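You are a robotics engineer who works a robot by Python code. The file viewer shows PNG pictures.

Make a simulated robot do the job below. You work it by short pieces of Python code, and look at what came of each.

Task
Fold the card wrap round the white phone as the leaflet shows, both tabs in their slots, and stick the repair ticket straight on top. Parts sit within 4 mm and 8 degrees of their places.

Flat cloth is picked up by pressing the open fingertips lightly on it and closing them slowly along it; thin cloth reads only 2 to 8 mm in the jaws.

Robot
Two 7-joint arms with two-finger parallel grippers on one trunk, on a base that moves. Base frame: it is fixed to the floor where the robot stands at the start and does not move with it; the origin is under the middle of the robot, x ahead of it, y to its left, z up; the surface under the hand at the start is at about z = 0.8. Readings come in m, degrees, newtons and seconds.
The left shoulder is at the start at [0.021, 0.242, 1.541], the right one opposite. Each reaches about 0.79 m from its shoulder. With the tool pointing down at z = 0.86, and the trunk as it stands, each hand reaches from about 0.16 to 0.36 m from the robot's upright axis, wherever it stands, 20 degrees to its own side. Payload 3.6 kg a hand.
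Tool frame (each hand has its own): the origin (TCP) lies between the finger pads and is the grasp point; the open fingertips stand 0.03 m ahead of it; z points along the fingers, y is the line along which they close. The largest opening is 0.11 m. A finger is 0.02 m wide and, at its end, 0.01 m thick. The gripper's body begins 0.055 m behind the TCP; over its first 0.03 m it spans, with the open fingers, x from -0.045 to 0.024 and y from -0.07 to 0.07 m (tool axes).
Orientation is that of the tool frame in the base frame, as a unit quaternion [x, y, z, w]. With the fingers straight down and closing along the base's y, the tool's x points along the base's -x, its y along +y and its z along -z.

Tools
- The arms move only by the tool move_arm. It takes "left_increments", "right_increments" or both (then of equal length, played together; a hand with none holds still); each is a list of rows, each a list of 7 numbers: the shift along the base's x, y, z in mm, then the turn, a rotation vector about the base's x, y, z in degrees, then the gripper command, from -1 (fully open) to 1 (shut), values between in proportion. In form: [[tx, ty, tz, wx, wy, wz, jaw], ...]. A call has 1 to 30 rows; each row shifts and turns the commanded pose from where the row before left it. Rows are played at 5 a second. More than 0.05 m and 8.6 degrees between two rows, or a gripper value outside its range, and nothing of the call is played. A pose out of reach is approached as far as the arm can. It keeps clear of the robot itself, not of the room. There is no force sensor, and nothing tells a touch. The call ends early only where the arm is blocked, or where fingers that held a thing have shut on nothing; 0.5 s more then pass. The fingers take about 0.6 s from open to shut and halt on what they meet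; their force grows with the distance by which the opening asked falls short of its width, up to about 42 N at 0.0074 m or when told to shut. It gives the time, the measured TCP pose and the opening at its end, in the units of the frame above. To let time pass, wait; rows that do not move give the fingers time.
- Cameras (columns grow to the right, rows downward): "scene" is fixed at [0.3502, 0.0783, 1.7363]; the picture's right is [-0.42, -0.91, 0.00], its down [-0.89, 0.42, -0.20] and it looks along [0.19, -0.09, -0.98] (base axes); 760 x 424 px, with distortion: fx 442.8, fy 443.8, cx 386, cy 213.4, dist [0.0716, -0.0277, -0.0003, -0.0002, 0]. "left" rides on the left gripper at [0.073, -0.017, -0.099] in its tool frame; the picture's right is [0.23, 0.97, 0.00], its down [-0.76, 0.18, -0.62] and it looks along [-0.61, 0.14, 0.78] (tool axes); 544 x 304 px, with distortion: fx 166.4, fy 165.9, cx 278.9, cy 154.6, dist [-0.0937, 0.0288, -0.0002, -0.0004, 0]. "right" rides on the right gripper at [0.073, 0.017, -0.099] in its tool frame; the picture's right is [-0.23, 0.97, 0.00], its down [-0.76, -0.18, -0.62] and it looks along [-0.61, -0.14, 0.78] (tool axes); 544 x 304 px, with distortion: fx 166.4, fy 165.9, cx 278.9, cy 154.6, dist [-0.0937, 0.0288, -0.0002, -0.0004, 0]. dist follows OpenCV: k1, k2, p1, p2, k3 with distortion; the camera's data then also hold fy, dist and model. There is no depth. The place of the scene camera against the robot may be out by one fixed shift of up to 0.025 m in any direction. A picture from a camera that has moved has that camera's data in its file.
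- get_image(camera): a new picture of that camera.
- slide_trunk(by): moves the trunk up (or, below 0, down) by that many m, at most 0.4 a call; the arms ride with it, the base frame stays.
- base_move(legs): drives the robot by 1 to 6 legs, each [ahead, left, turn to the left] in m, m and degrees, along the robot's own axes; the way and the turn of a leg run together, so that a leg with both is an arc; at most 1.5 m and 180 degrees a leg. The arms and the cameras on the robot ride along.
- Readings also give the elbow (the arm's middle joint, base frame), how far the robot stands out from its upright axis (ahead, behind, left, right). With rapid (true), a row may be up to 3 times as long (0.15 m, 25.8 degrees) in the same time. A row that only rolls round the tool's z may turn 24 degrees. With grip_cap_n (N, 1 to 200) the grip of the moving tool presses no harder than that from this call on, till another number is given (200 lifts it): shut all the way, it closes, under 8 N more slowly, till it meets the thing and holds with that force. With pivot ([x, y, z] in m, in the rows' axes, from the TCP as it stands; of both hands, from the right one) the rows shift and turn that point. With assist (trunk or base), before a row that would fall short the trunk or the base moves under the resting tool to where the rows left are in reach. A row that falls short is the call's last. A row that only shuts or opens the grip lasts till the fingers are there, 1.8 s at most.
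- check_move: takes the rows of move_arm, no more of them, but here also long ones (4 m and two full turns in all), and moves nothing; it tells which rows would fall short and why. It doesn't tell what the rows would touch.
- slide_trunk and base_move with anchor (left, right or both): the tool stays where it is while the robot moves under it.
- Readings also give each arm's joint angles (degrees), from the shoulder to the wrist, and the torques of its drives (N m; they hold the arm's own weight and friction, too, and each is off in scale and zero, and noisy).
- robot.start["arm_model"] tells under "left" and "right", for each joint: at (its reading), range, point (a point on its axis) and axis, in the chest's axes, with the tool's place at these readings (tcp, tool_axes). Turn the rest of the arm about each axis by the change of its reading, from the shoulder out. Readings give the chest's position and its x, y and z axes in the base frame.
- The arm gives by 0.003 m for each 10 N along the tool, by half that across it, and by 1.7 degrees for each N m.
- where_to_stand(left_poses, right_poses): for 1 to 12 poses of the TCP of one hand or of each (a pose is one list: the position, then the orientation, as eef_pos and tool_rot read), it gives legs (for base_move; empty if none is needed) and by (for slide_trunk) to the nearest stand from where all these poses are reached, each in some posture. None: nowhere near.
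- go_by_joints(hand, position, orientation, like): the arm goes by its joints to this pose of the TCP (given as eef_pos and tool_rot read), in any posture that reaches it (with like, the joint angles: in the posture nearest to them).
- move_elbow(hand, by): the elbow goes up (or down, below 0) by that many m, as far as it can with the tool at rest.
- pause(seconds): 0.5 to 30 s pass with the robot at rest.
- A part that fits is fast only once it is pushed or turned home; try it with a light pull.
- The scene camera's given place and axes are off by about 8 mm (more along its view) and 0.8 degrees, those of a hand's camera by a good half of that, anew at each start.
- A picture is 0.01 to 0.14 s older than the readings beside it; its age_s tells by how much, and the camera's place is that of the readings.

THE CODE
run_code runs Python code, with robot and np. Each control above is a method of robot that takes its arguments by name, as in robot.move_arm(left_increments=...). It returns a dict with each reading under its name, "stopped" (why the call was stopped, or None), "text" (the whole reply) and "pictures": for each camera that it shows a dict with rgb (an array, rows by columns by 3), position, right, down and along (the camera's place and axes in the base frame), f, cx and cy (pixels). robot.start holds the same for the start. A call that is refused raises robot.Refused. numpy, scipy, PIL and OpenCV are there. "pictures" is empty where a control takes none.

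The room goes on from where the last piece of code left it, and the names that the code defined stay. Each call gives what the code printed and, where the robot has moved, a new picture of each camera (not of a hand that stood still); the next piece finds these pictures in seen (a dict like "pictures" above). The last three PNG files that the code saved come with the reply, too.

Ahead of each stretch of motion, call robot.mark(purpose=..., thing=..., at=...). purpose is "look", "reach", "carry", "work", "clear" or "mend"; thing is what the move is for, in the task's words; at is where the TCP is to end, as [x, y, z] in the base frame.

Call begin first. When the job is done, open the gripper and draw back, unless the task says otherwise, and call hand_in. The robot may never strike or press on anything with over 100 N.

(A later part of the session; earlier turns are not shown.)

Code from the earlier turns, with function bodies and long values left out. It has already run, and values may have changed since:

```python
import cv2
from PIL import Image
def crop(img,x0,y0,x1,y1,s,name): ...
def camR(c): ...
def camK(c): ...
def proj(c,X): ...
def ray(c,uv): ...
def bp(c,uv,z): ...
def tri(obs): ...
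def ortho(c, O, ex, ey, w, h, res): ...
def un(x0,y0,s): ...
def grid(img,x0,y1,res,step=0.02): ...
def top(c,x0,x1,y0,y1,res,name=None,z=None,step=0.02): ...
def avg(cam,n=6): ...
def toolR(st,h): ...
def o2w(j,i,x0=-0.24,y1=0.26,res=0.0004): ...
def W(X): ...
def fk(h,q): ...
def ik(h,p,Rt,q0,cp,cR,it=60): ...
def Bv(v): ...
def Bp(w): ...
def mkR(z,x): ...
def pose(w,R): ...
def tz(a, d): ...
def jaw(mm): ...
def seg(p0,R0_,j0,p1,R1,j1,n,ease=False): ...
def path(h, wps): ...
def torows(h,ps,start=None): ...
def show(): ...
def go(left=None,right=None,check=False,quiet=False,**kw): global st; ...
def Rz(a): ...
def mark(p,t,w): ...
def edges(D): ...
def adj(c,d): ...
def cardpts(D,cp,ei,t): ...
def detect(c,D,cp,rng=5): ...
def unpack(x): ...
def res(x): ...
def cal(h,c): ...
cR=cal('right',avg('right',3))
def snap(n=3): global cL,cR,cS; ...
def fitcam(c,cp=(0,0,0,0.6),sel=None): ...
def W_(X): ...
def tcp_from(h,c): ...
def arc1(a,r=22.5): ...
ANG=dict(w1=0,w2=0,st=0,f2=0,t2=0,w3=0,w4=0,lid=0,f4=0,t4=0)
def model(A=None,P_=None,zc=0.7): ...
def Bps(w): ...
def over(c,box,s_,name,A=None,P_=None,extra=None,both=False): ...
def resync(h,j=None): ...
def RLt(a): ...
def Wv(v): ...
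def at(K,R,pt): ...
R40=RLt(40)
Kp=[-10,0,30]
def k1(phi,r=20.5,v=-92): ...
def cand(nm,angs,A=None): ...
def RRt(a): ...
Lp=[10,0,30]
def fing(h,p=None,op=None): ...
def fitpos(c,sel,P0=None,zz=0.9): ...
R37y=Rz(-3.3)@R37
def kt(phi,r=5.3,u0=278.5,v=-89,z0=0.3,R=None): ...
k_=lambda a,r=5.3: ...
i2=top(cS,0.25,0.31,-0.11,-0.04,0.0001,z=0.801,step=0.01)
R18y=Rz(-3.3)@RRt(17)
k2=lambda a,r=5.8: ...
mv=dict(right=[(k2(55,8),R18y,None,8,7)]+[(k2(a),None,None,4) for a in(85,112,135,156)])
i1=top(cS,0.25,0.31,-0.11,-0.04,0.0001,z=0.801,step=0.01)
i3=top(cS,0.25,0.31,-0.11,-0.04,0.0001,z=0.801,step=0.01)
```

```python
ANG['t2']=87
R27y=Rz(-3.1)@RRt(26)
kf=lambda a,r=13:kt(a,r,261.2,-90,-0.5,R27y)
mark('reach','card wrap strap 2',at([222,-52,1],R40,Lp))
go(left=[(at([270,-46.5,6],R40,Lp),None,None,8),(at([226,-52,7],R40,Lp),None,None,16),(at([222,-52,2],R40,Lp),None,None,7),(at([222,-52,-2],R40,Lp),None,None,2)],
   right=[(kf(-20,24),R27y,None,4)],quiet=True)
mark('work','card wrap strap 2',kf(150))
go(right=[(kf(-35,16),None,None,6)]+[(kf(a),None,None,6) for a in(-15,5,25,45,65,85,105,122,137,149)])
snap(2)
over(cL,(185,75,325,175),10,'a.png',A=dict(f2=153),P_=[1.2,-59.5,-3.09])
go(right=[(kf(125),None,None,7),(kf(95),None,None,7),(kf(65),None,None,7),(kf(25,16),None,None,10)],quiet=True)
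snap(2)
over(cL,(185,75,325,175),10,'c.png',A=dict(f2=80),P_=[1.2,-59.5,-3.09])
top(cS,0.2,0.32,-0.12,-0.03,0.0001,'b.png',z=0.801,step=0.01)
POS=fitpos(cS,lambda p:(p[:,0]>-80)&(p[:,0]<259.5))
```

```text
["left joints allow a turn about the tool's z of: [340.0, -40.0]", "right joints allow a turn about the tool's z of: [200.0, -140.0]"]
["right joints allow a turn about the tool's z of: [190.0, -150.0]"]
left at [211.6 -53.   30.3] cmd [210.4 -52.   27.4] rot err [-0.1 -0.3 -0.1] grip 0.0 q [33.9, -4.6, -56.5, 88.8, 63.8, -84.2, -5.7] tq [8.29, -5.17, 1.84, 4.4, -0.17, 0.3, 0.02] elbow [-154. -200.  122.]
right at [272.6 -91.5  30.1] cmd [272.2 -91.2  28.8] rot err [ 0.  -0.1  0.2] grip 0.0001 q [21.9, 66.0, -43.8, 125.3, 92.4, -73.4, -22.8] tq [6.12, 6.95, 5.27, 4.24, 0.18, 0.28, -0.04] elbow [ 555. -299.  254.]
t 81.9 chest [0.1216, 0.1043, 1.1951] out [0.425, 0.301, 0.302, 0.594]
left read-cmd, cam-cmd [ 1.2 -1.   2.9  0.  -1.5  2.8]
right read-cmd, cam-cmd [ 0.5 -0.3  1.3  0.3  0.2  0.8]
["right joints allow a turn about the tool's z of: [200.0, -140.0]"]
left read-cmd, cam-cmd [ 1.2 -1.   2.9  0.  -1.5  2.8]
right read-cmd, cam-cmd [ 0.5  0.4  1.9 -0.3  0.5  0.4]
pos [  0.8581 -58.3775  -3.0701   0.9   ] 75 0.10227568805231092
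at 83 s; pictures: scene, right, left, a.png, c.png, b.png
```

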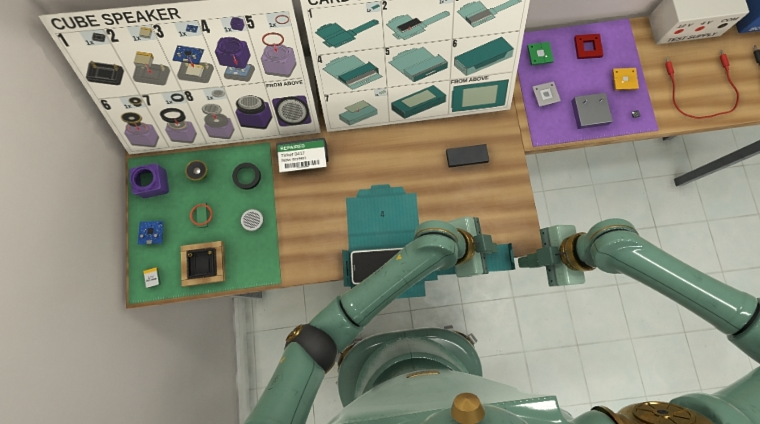

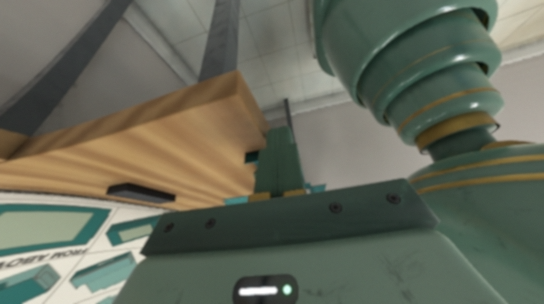

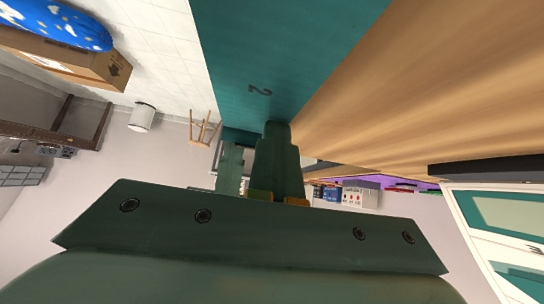

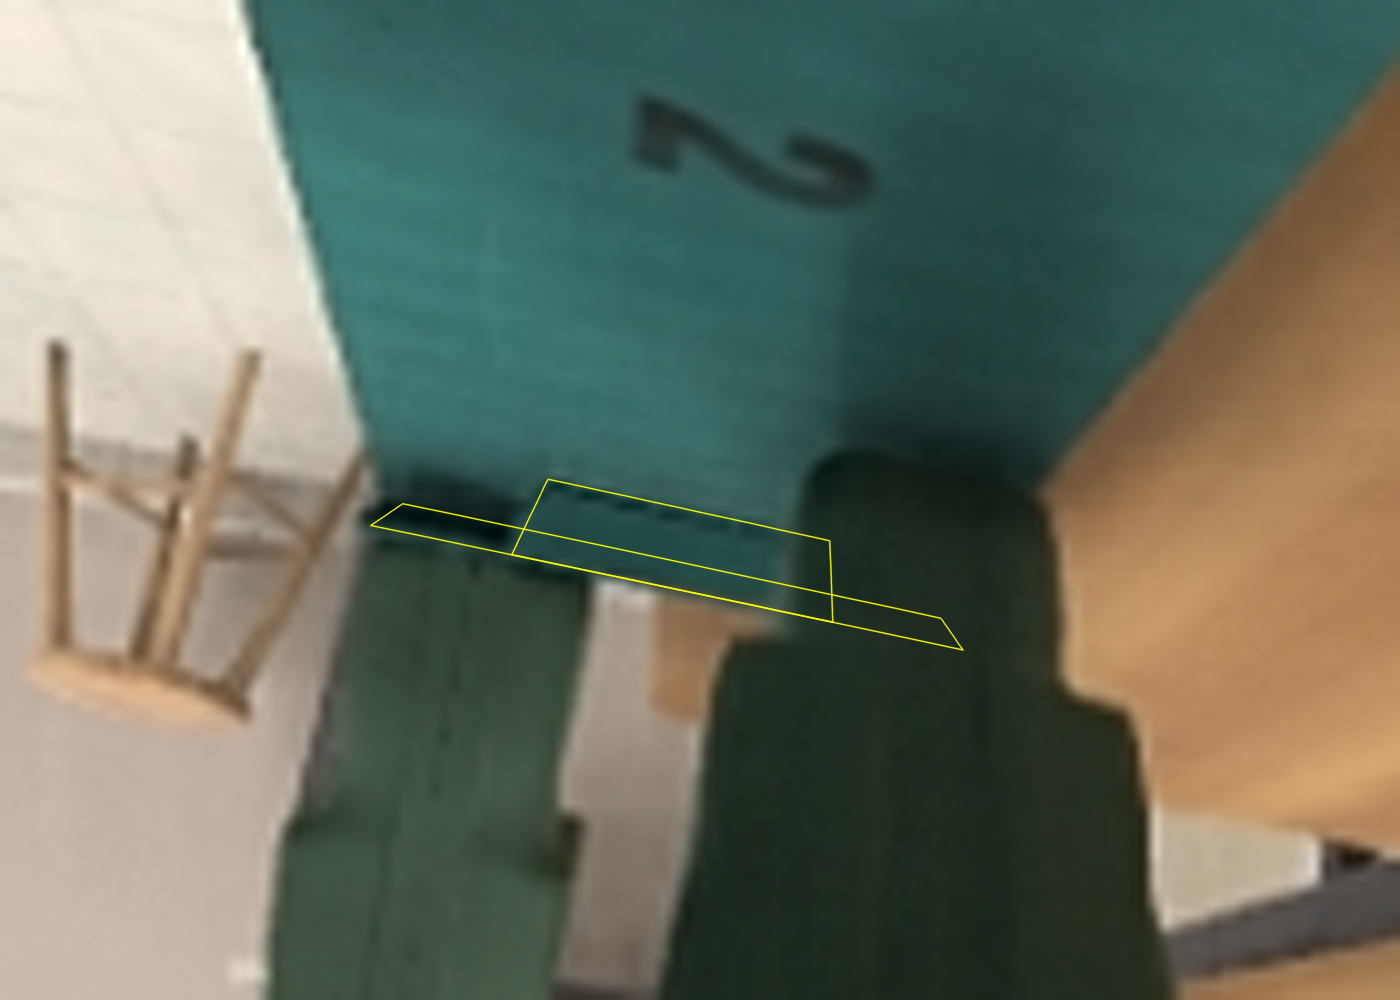

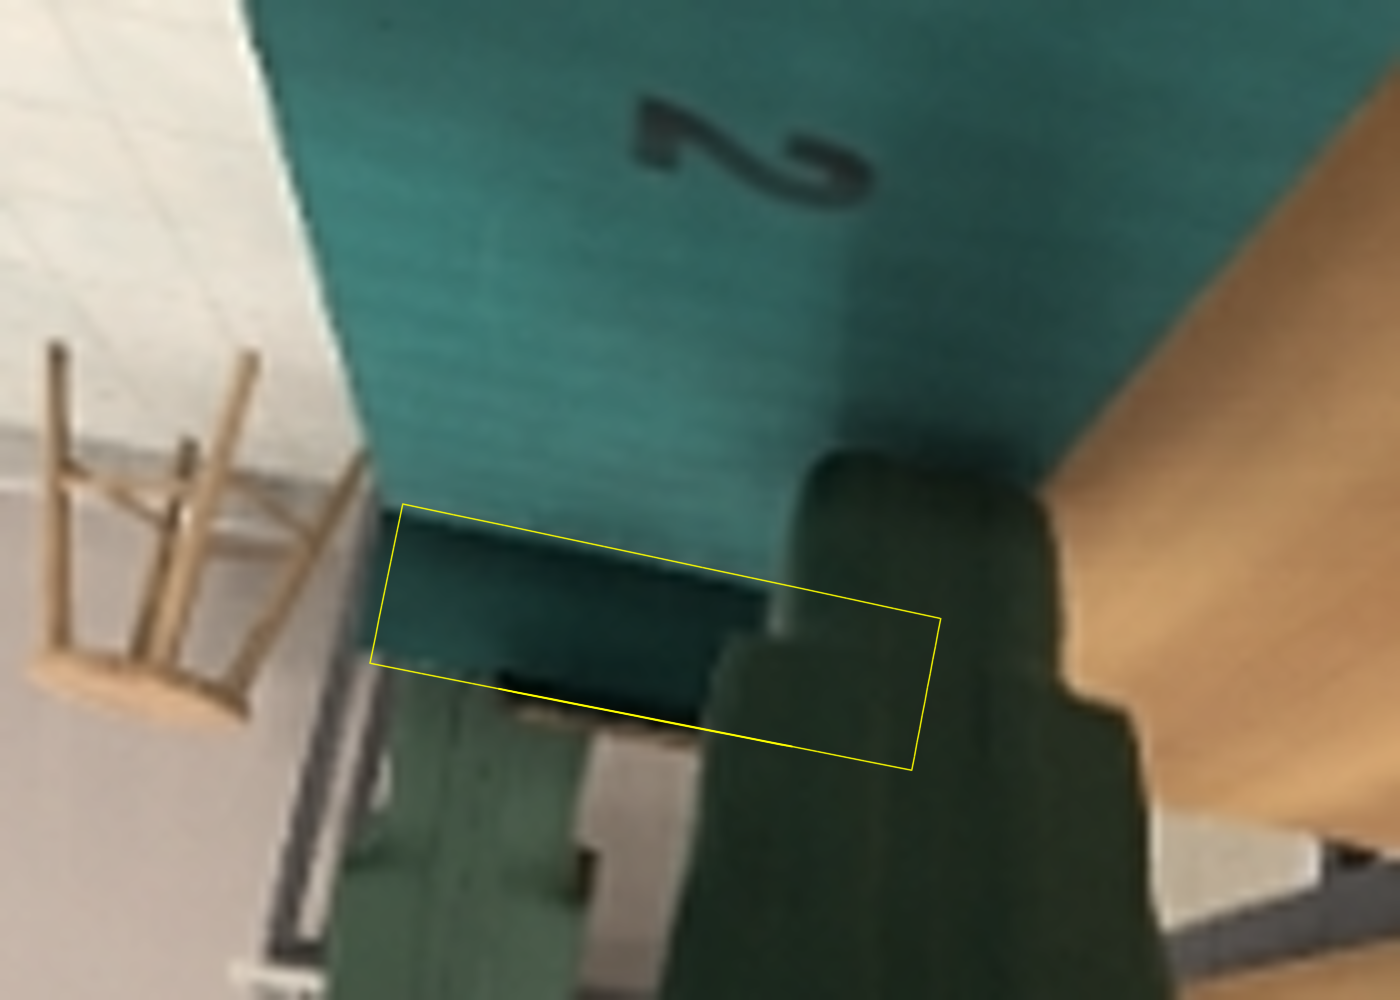

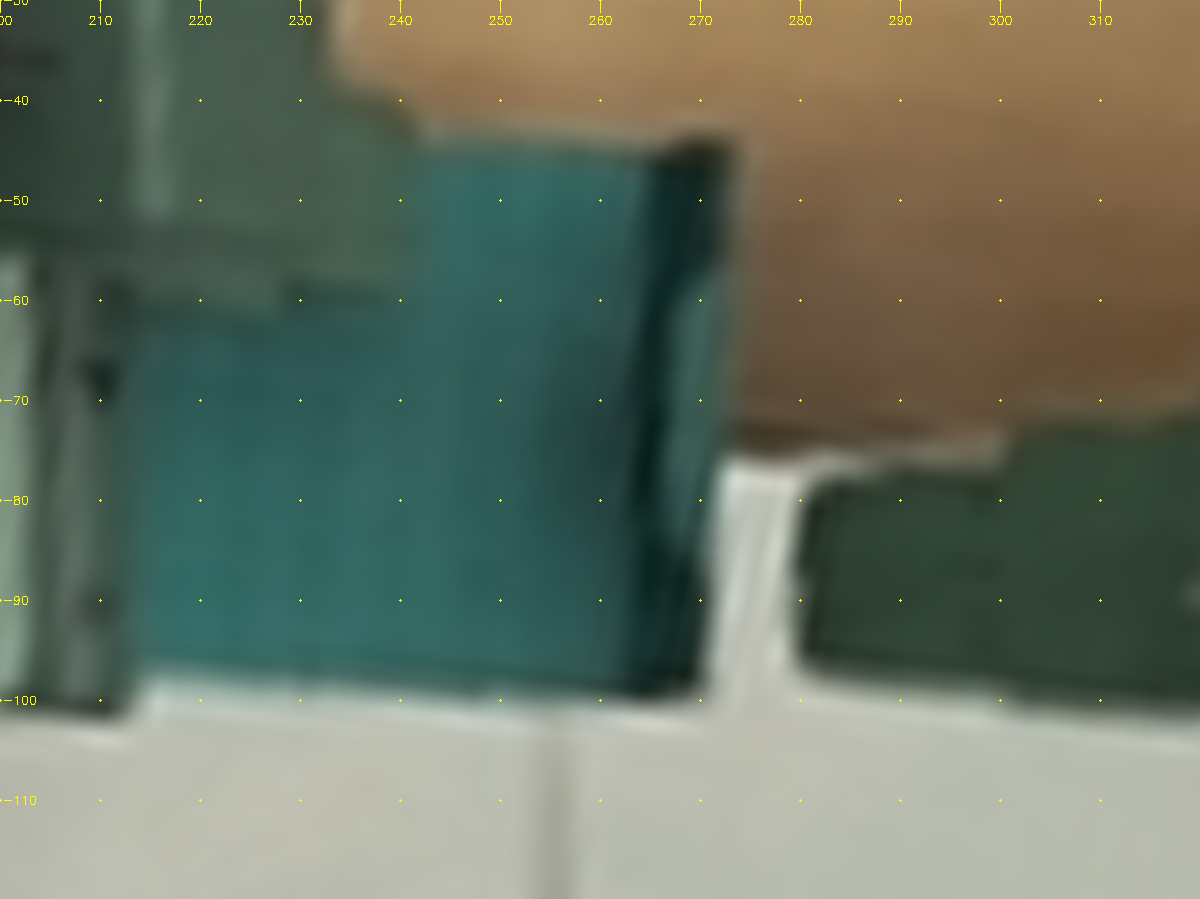

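```python
ANG['f2']=77
def Q(p,P_=None): P_=P_ or POS;return Rz(P_[2])@np.array(p,float)+[P_[0],P_[1],0]
def RRy(a): return Rz(POS[2])@RRt(a)
def RLy(a): return Rz(POS[2])@RLt(a)
def ks(w2,s_,Ln,lean,v=-17.5,off=0.7):
    a=np.radians(w2);b=np.radians(w2+s_)
    K=Q([77.6+28.3*np.cos(a)+Ln*np.cos(b)+off*np.sin(b)-0.8,v,0.7+28.3*np.sin(a)+Ln*np.sin(b)-off*np.cos(b)-1.0])
    return at(K,RRy(lean),Kp),RRy(lean)
Ly=RLy(40)
mark('reach','card wrap',at(Q([40,108,1]),Ly,Lp))
mv=dict(left=[(at([218,-48,14],R40,Lp),None,None,16),(at(Q([140,90,22]),Ly,Lp),Ly,68,32),(at(Q([46,108,12]),Ly,Lp),Ly,68,32),(at(Q([40,108,3]),Ly,Lp),None,None,8),(at(Q([40,108,-2.2]),Ly,Lp),None,None,3)],
        right=[(kf(-35,17),None,None,3),(*ks(0,-3.8,150,30),None,3)])
go(**mv,check=True);go(**mv,quiet=True)
mark('work','card wrap strap 2',ks(30,140,30,6)[0])
mv=dict(right=[(*ks(0.46*a,0.54*a,Ln,ln,v),None,30) for a,Ln,ln,v in[(0,150,31,-17.5),(6,150,32,-17.5),(14,150,33,-17),(23,149,34,-16),(33,149,35,-15),(43,149,35,-15),(53,148,35,-15),(63,142,35,-15),(74,128,35,-15),(86,110,34,-15)]])
go(**mv,check=True);go(**mv);snap(2)
A_=dict(w2=38,st=48)
over(cL,(0,60,330,240),4,'a.png',A=A_);over(cS,(330,180,560,320),6,'c.png',A=A_)
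```

```text
14 every row is in reach
["left joints allow a turn about the tool's z of: [140.0, -190.0]", "right joints allow a turn about the tool's z of: [200.0, -140.0]"]
12 every row is in reach
["right joints allow a turn about the tool's z of: [160.0, -190.0]"]
left at [35.1 47.8 30.9] cmd [35.  47.9 27.2] rot err [-0.2 -0.4  0.2] grip 0.0684 q [38.7, 14.7, -41.6, 88.4, 89.7, -91.7, -24.9] tq [10.92, 0.8, 2.91, 3.74, -0.21, 0.16, 0.0] elbow [-264. -173.  140.]
right at [130.6 -81.7 147.5] cmd [131.9 -80.4 146.7] rot err [-0.2  0.1  0.2] grip 0.0001 q [46.1, 47.2, -52.0, 135.7, 98.7, -91.0, 12.3] tq [9.71, 2.98, 5.98, 4.57, 0.16, 0.55, 0.01] elbow [ 491. -196.  224.]
t 89.3 chest [0.1218, 0.1043, 1.1946] out [0.53, 0.301, 0.376, 0.529]
left read-cmd, cam-cmd [ 0.1 -0.1  3.7  0.9 -1.1  2.4]
right read-cmd, cam-cmd [-1.3 -1.2  0.8 -0.4 -0.7  0.3]
at 89 s; pictures: scene, right, left, a.png, c.png
```

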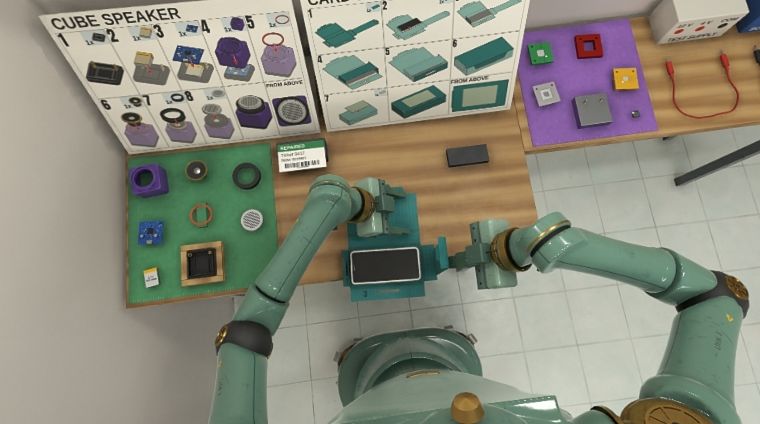

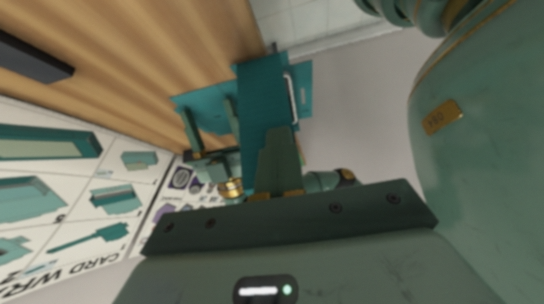

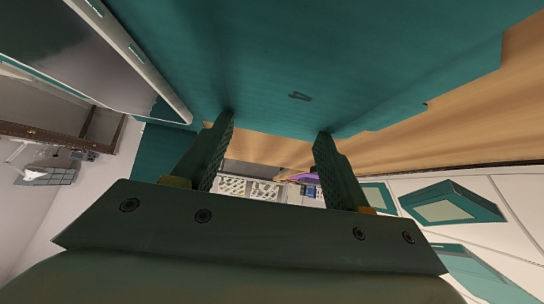

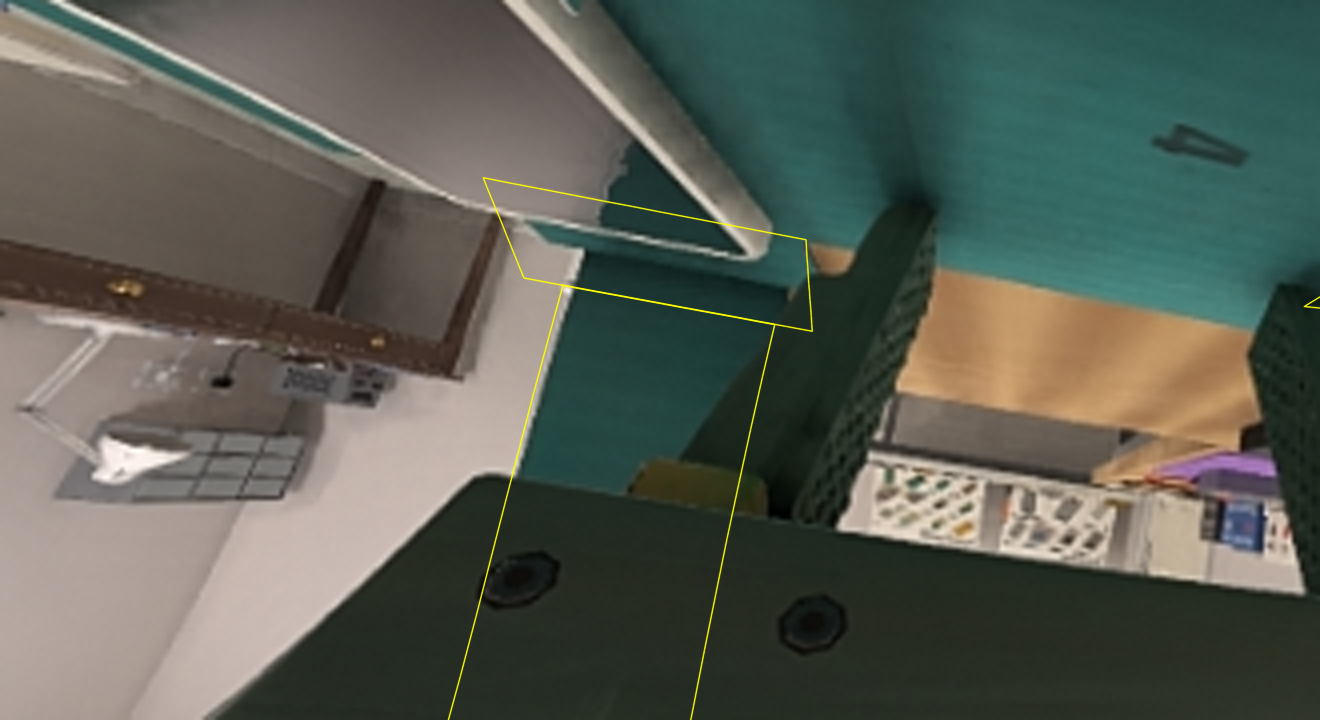

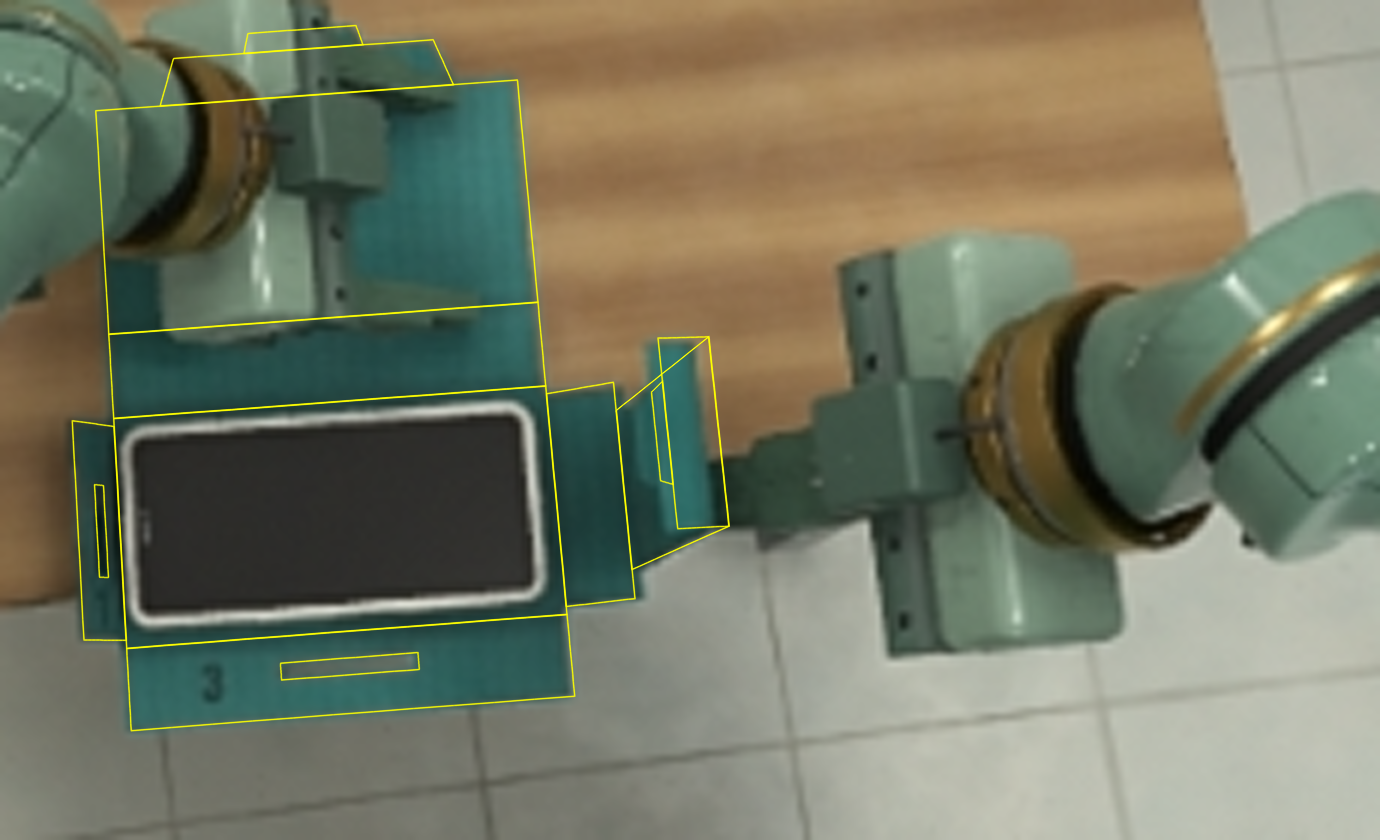

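```python
mv=dict(right=[(*ks(w,a-w,Ln,ln,v),None,30) for w,a,Ln,ln,v in[(18,99,98,30,-14),(18,110,78,26,-13),(19,122,60,21,-13),(19,135,46,16,-13),(20,147,37,12,-13),(21,158,33,9,-13)]])
go(**mv,check=True);go(**mv);snap(2)
A_=dict(w2=21,st=137)
over(cL,(0,30,330,210),4,'a.png',A=A_);over(cS,(330,180,560,320),6,'c.png',A=A_)
```

```text
6 every row is in reach
["right joints allow a turn about the tool's z of: [140.0, -200.0]"]
left at [35.  47.9 30.9] cmd [35.  47.9 27.2] rot err [-0.2 -0.4  0.2] grip 0.0684 q [38.7, 14.7, -41.6, 88.3, 89.7, -91.6, -25.0] tq [10.93, 0.82, 2.94, 4.15, -0.22, 0.16, 0.1] elbow [-264. -173.  140.]
right at [ 87.2 -76.2  51.6] cmd [ 87.5 -76.   50.9] rot err [0.3 0.3 0.3] grip 0.0001 q [53.9, 27.3, -74.1, 119.9, 90.7, -113.7, 32.7] tq [10.96, -1.62, 5.79, 4.91, 0.05, 0.21, -0.02] elbow [ 396. -141.  194.]
t 90.9 chest [0.1217, 0.1043, 1.1949] out [0.53, 0.301, 0.376, 0.425]
left read-cmd, cam-cmd [ 0.  -0.   3.7  0.9 -1.   2.4]
right read-cmd, cam-cmd [-0.3 -0.2  0.7  0.4 -0.2  0.2]
at 91 s; pictures: scene, right, a.png, c.png
```

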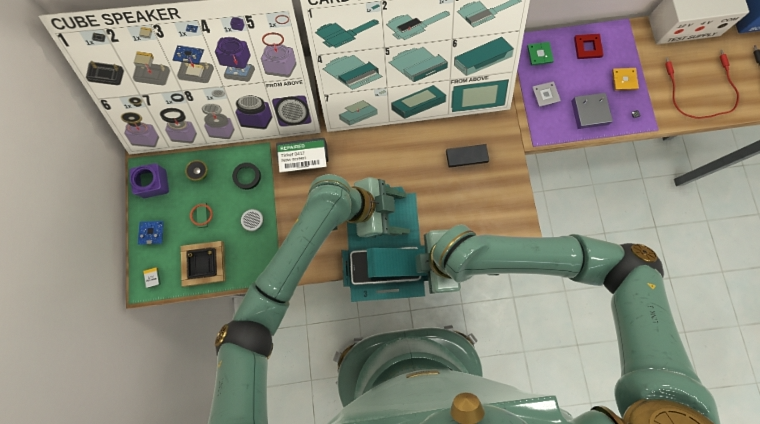

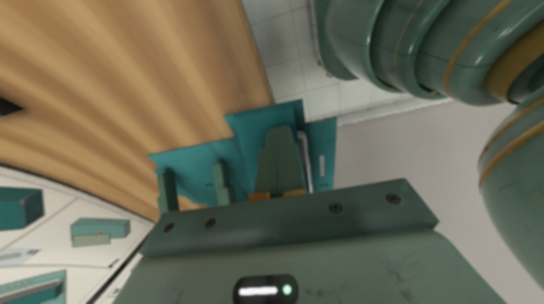

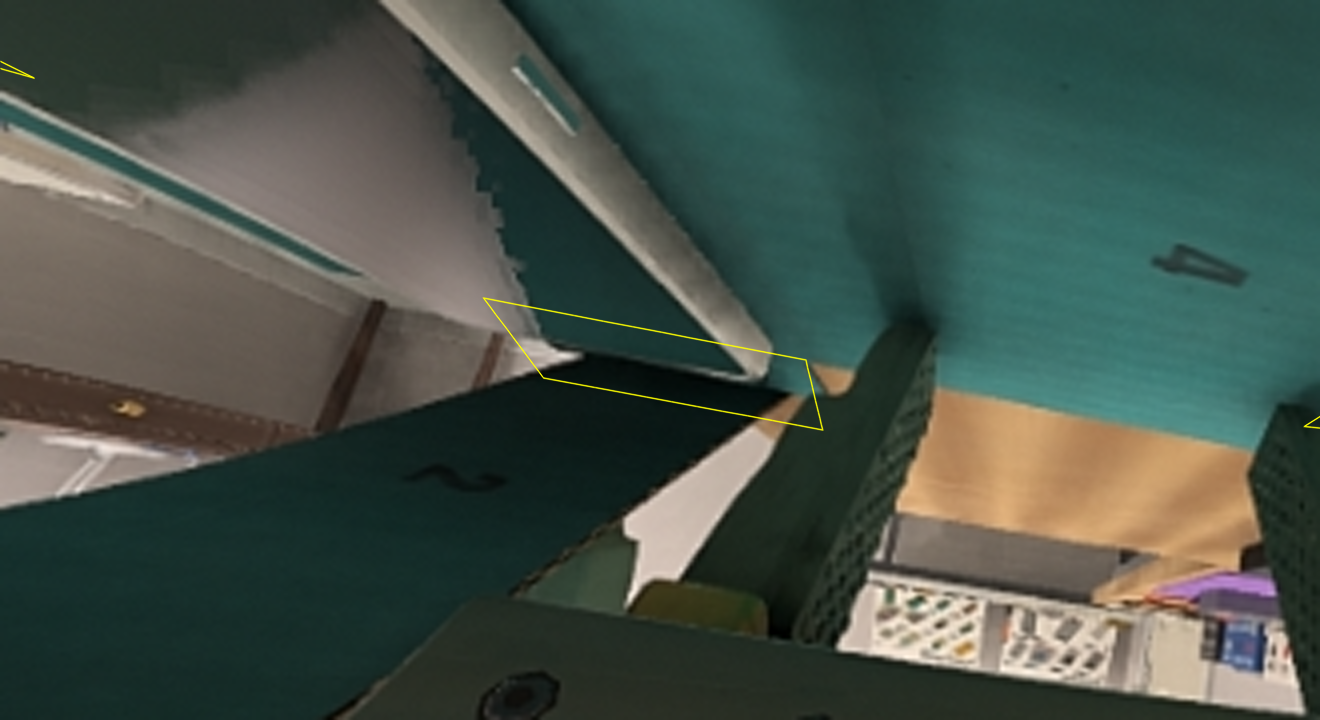

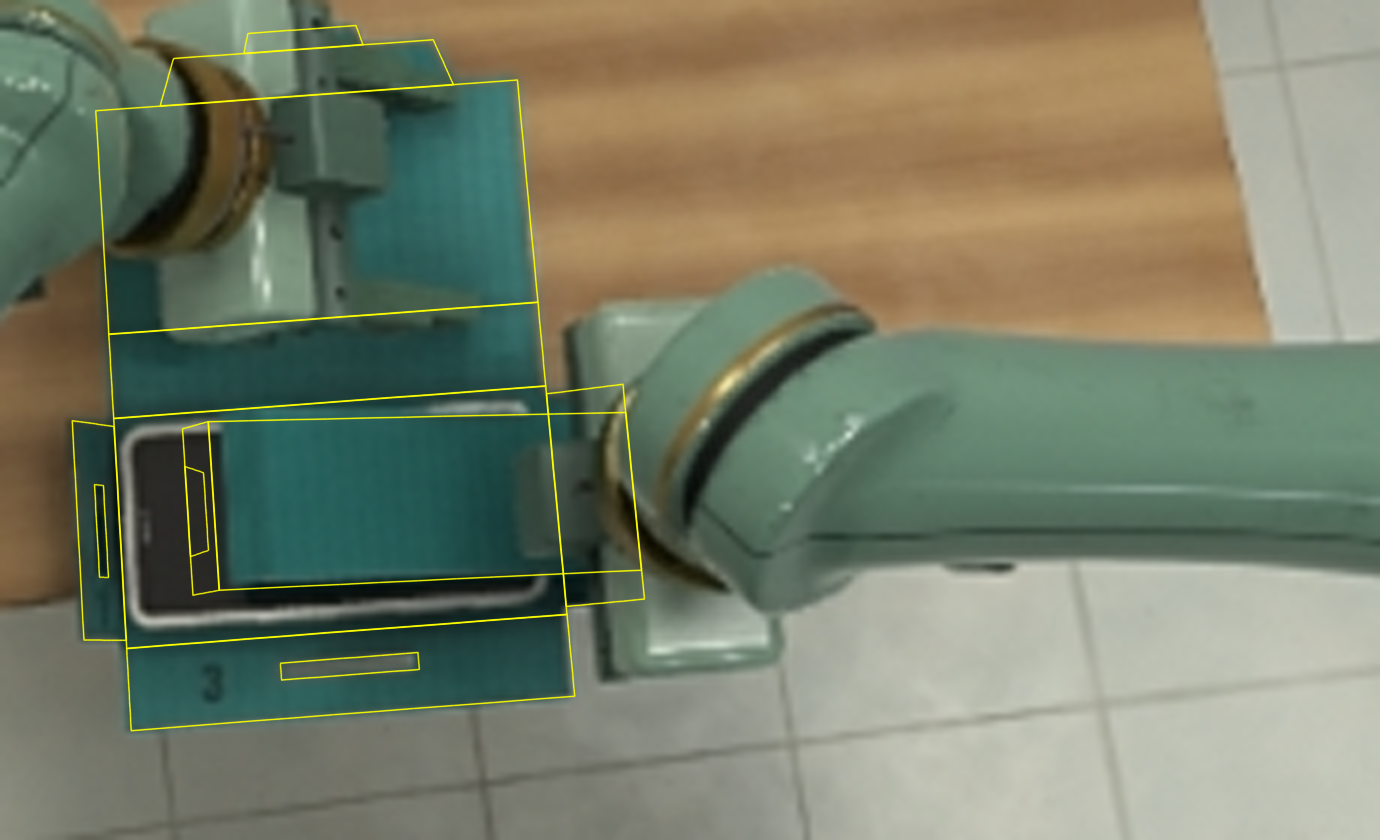

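```python
def kw(phi,r,lean,v):
    a=np.radians(phi);K=Q([76.8+r*np.cos(a),v,-0.1+r*np.sin(a)]);return at(K,RRy(lean),Kp),RRy(lean)
mark('work','card wrap strap 2',kw(93,23,42,-26)[0])
mv=dict(right=[(*ks(3,a-3,Ln,ln,v),None,30) for a,Ln,ln,v in[(120,40,16,-13),(98,40,23,-13),(75,40,30,-13),(52,30,37,-22),(20,14,42,-26)]]
   +[(*kw(a,r,42,-26),None,12) for a,r in[(-10,32),(-16,24),(-3,23),(12,23),(27,23),(42,23),(57,23),(70,23),(82,23),(92,23)]])
go(**mv,check=True);go(**mv);snap(2)
A_=dict(w2=93,st=73)
over(cL,(0,30,330,210),4,'a.png',A=A_);over(cS,(330,180,560,320),6,'c.png',A=A_)
```

```text
16 every row is in reach
["right joints allow a turn about the tool's z of: [180.0, -160.0]"]
left at [35.  47.9 30.9] cmd [35.  47.9 27.2] rot err [-0.2 -0.4  0.2] grip 0.0684 q [38.7, 14.7, -41.6, 88.3, 89.7, -91.7, -24.9] tq [10.71, 0.56, 2.91, 4.04, -0.31, 0.24, 0.04] elbow [-264. -173.  140.]
right at [102.8 -89.9  38.7] cmd [102.8 -89.9  38.5] rot err [-0.1  0.1  0. ] grip 0.0001 q [27.9, 42.5, -53.9, 123.8, 80.2, -70.3, -10.8] tq [8.64, 1.41, 4.41, 6.47, 0.3, 0.52, 0.04] elbow [ 470. -256.  166.]
t 94.6 chest [0.1216, 0.1041, 1.1948] out [0.53, 0.301, 0.376, 0.51]
left read-cmd, cam-cmd [ 0.  -0.   3.7  0.8 -0.9  2.5]
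right read-cmd, cam-cmd [ 0.   0.   0.2  0.6 -0.3  0.1]
at 95 s; pictures: scene, right, a.png, c.png
```

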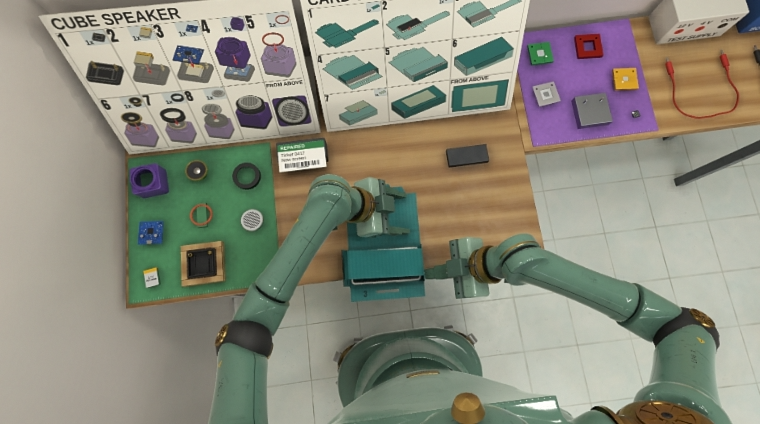

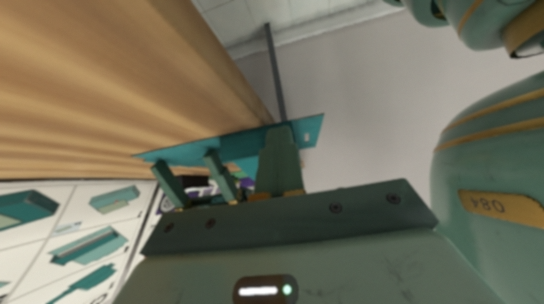

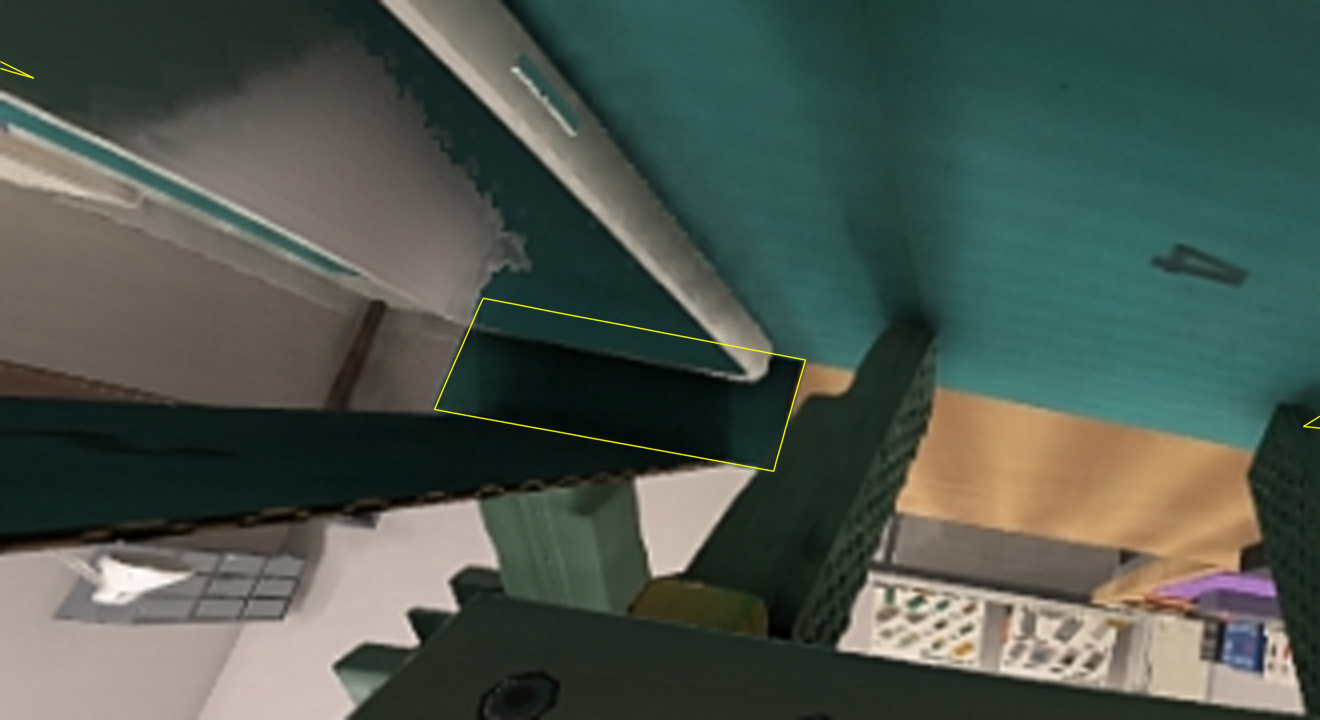

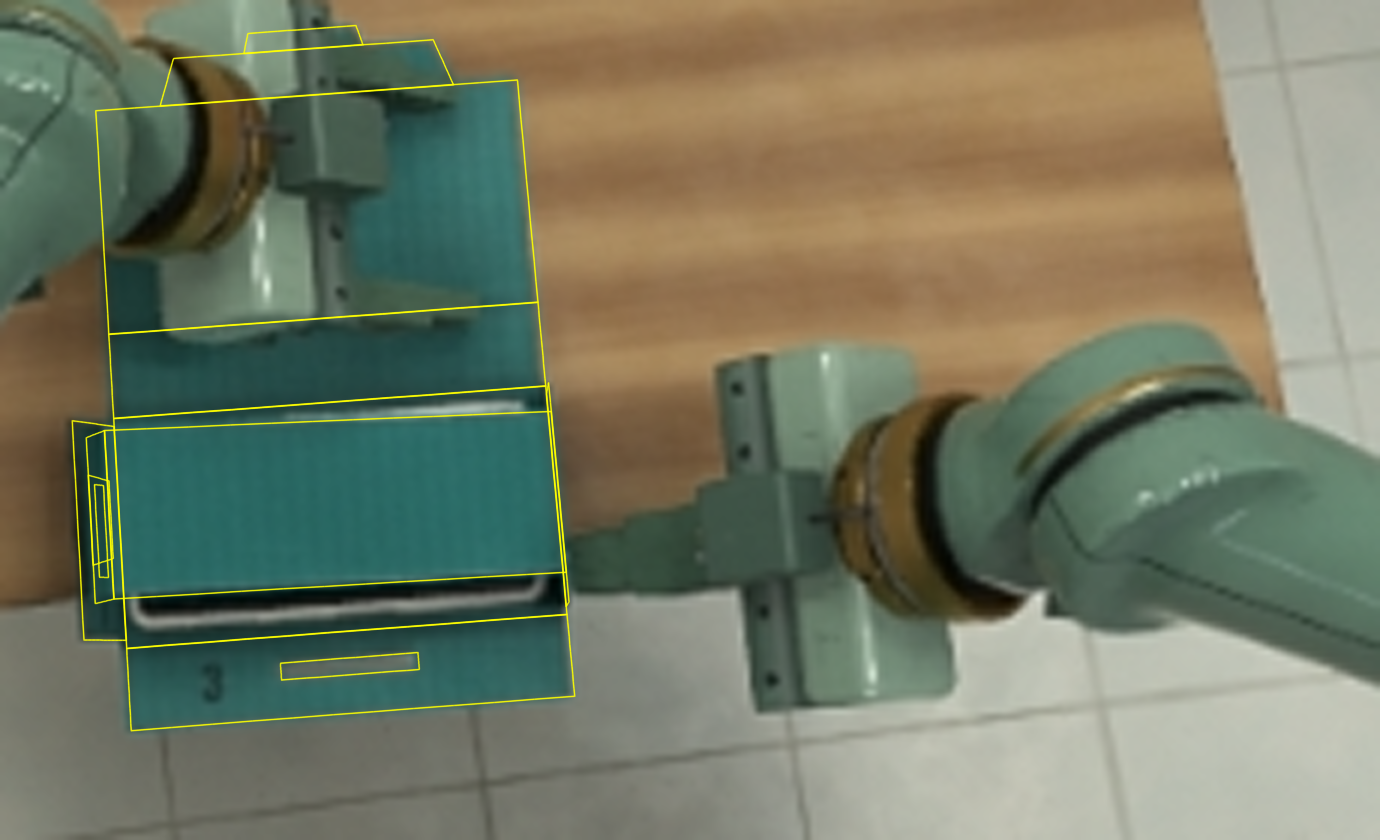

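```python
def kc(w2,ab,press,v=8):
    p,R=ks(w2,ab-w2,14.5,180-ab,v);a=np.radians(w2)
    return p+np.array([0.6,0,0.6])-press*(Rz(POS[2])@np.array([np.cos(a)*0.5,0,np.sin(a)])),R
mark('work','card wrap strap 2',kc(93,169,3.5)[0])
mv=dict(right=[(*kw(a,r,ln,v),None,14) for a,r,ln,v in[(70,23,42,-26),(45,23,42,-26),(28,27,42,-25),(32,36,41,-14),(46,40,40,-3),(58,39,40,8)]]
  +[(*ks(46,73,14.5,40,8),None,8)]+[(*kc(*x),None,8) for x in[(55,140,0),(65,149,0.7),(75,157,1.6),(85,164,2.8),(93,169,3.5)]])
go(**mv,check=True);go(**mv);snap(2)
A_=dict(w2=93,st=76)
over(cL,(0,30,330,210),4,'a.png',A=A_);over(cR,(170,60,370,190),7,'b.png',A=A_);over(cS,(330,180,560,320),6,'c.png',A=A_)
```

```text
17 every row is in reach
["right joints allow a turn about the tool's z of: [140.0, -200.0]"]
left at [35.  47.9 30.9] cmd [35.  47.9 27.2] rot err [-0.  -0.3  0.3] grip 0.0684 q [38.7, 14.6, -41.6, 88.2, 89.7, -91.6, -25.1] tq [10.79, 0.5, 2.63, 4.54, -0.01, 0.17, 0.14] elbow [-264. -173.  140.]
right at [ 79.4 -54.5  59.1] cmd [ 78.6 -54.5  56.1] rot err [0.3 0.2 0.2] grip 0.0001 q [55.9, 26.2, -72.9, 116.4, 91.6, -110.8, 28.9] tq [10.85, -1.64, 4.51, 3.14, -0.15, -0.05, -0.04] elbow [ 396. -127.  200.]
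t 98.6 chest [0.1194, 0.103, 1.1944] out [0.53, 0.301, 0.376, 0.42]
left read-cmd, cam-cmd [ 0.  -0.   3.7  0.9 -0.8  2.2]
right read-cmd, cam-cmd [ 0.8 -0.   3.   0.8 -0.7  3.9]
at 99 s; pictures: scene, right, a.png, b.png, c.png
```

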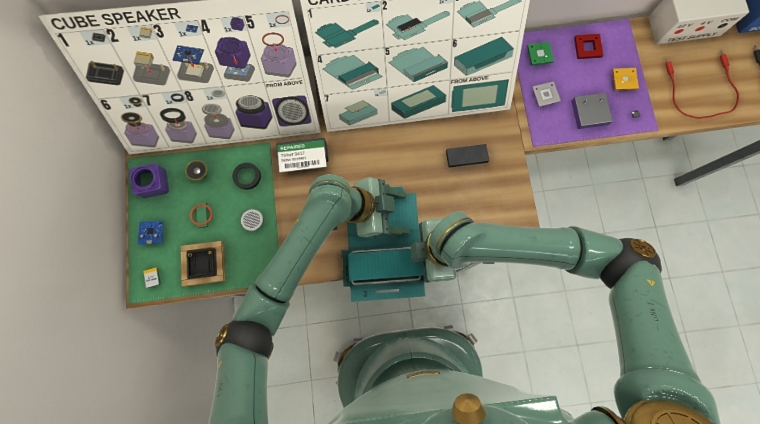

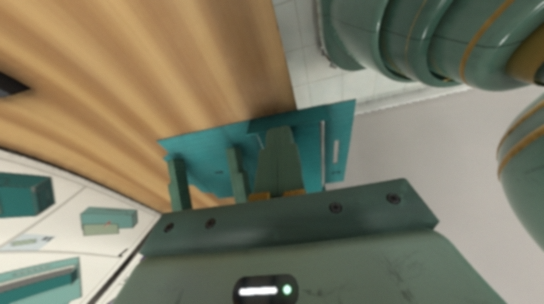

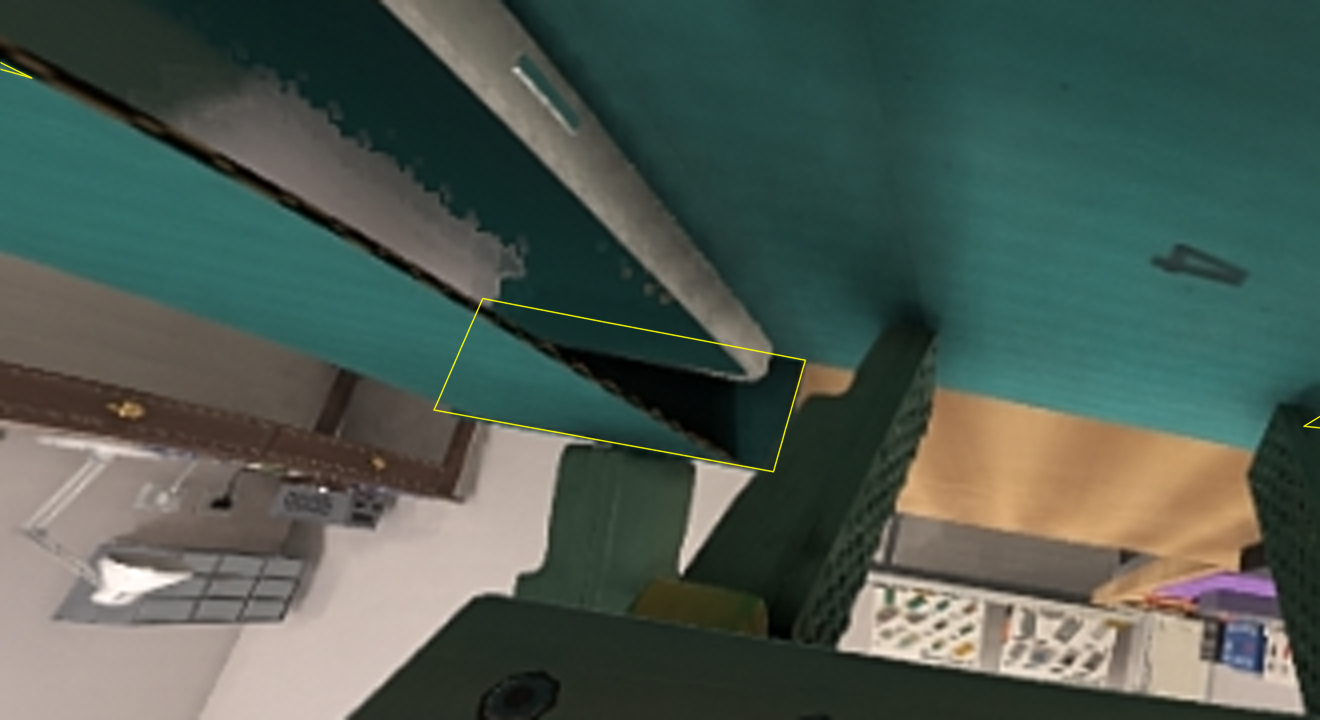

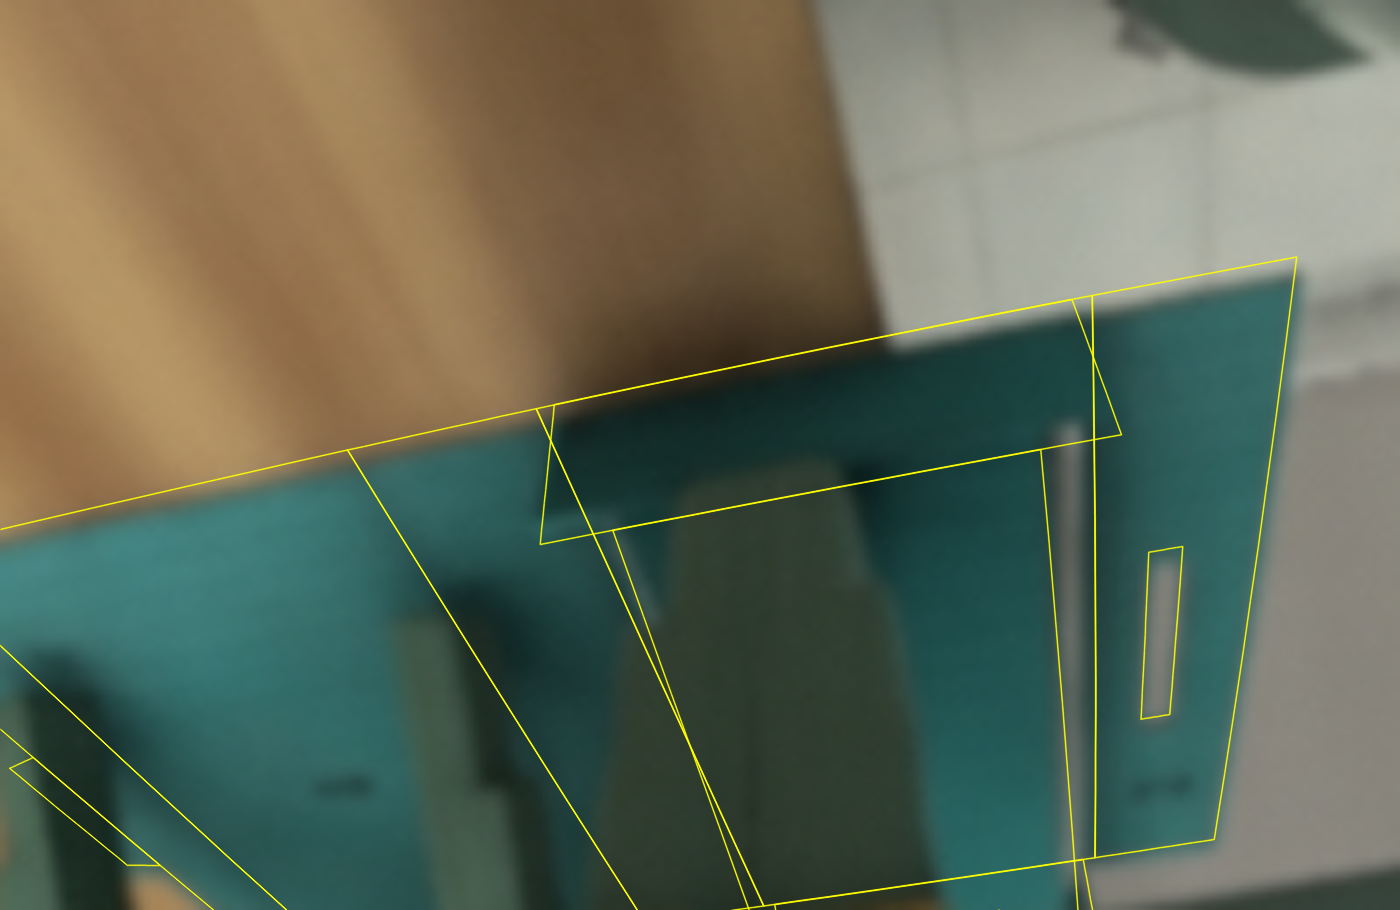

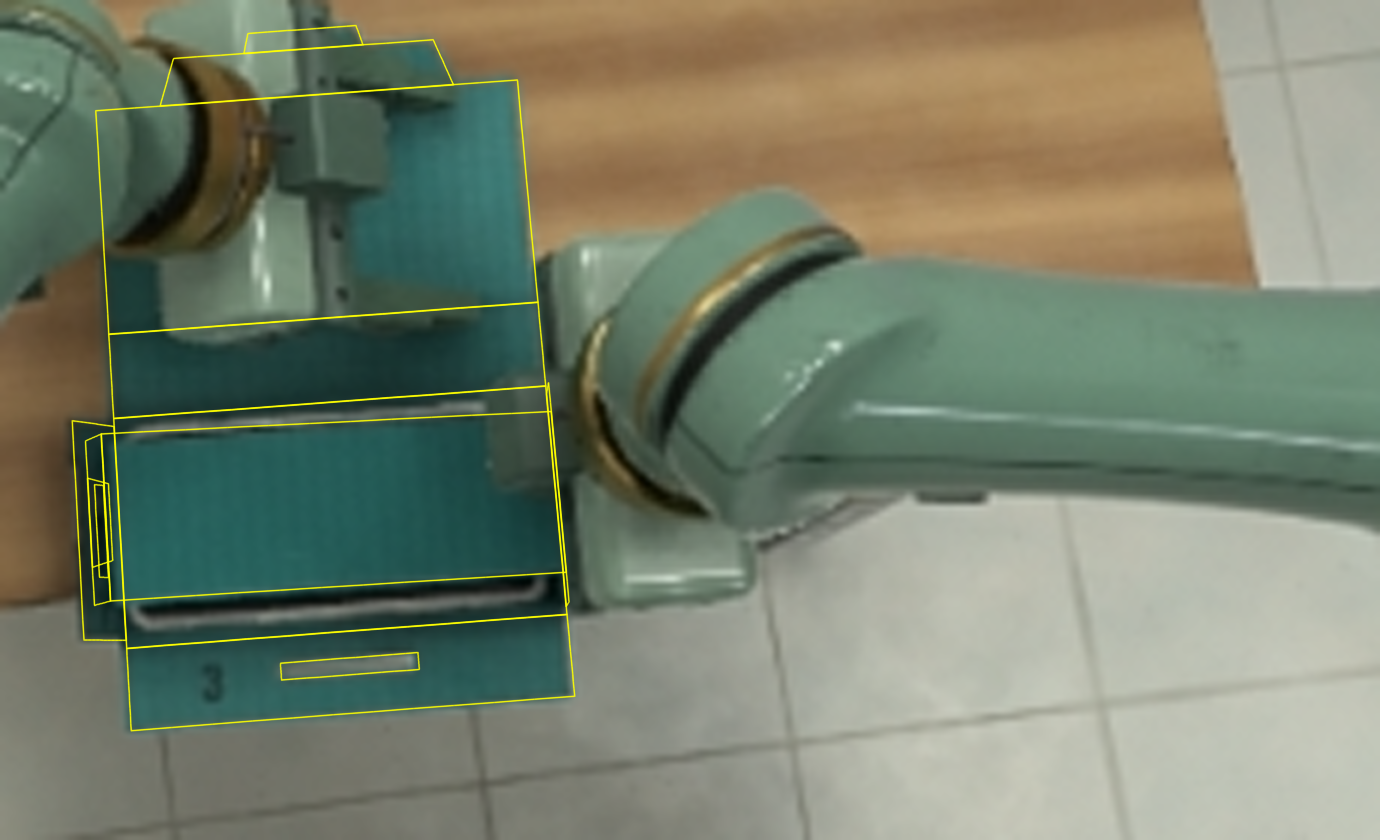

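```python
def over(c,box,s_,name,A=None,P_=None,extra=None,both=False,gam=1.0,only=None):
    x0,y0,x1,y1=box;src=c['rgb'][y0:y1,x0:x1]
    if gam!=1:src=(255*(src/255.)**gam).astype(np.uint8)
    im=cv2.resize(src,None,fx=s_,fy=s_,interpolation=cv2.INTER_CUBIC);raw=im.copy()
    m=model(A,P_)
    if only is not None:m={k:v for k,v in m.items() if k in only}
    for k,v in {**m,**(extra or {})}.items():
        pts=Bps(np.concatenate([np.linspace(v[i],v[(i+1)%len(v)],24) for i in range(len(v))]))
        Y=(pts-c['position'])@camR(c).T;ok=(Y[:,2]>0)&(np.hypot(Y[:,0],Y[:,1])<2.1*Y[:,2])
        u=np.round(((proj(c,pts)-[x0,y0]+.5)*s_-.5)*4)
        for i in range(len(u)-1):
            if ok[i] and ok[i+1]:cv2.line(im,tuple(int(a) for a in u[i]),tuple(int(a) for a in u[i+1]),(255,255,0),1,cv2.LINE_AA,2)
    if both:im=np.vstack([raw,im])
    Image.fromarray(im).save(name)
A_=dict(w2=85,st=94)
over(cL,(0,0,330,180),4,'a.png',A=A_,gam=.7);over(cR,(170,60,370,190),7,'b.png',A=A_,gam=.7);over(cS,(330,230,460,310),10,'c.png',A=A_,gam=.7)
```

```text
at 99 s; pictures: a.png, b.png, c.png
```

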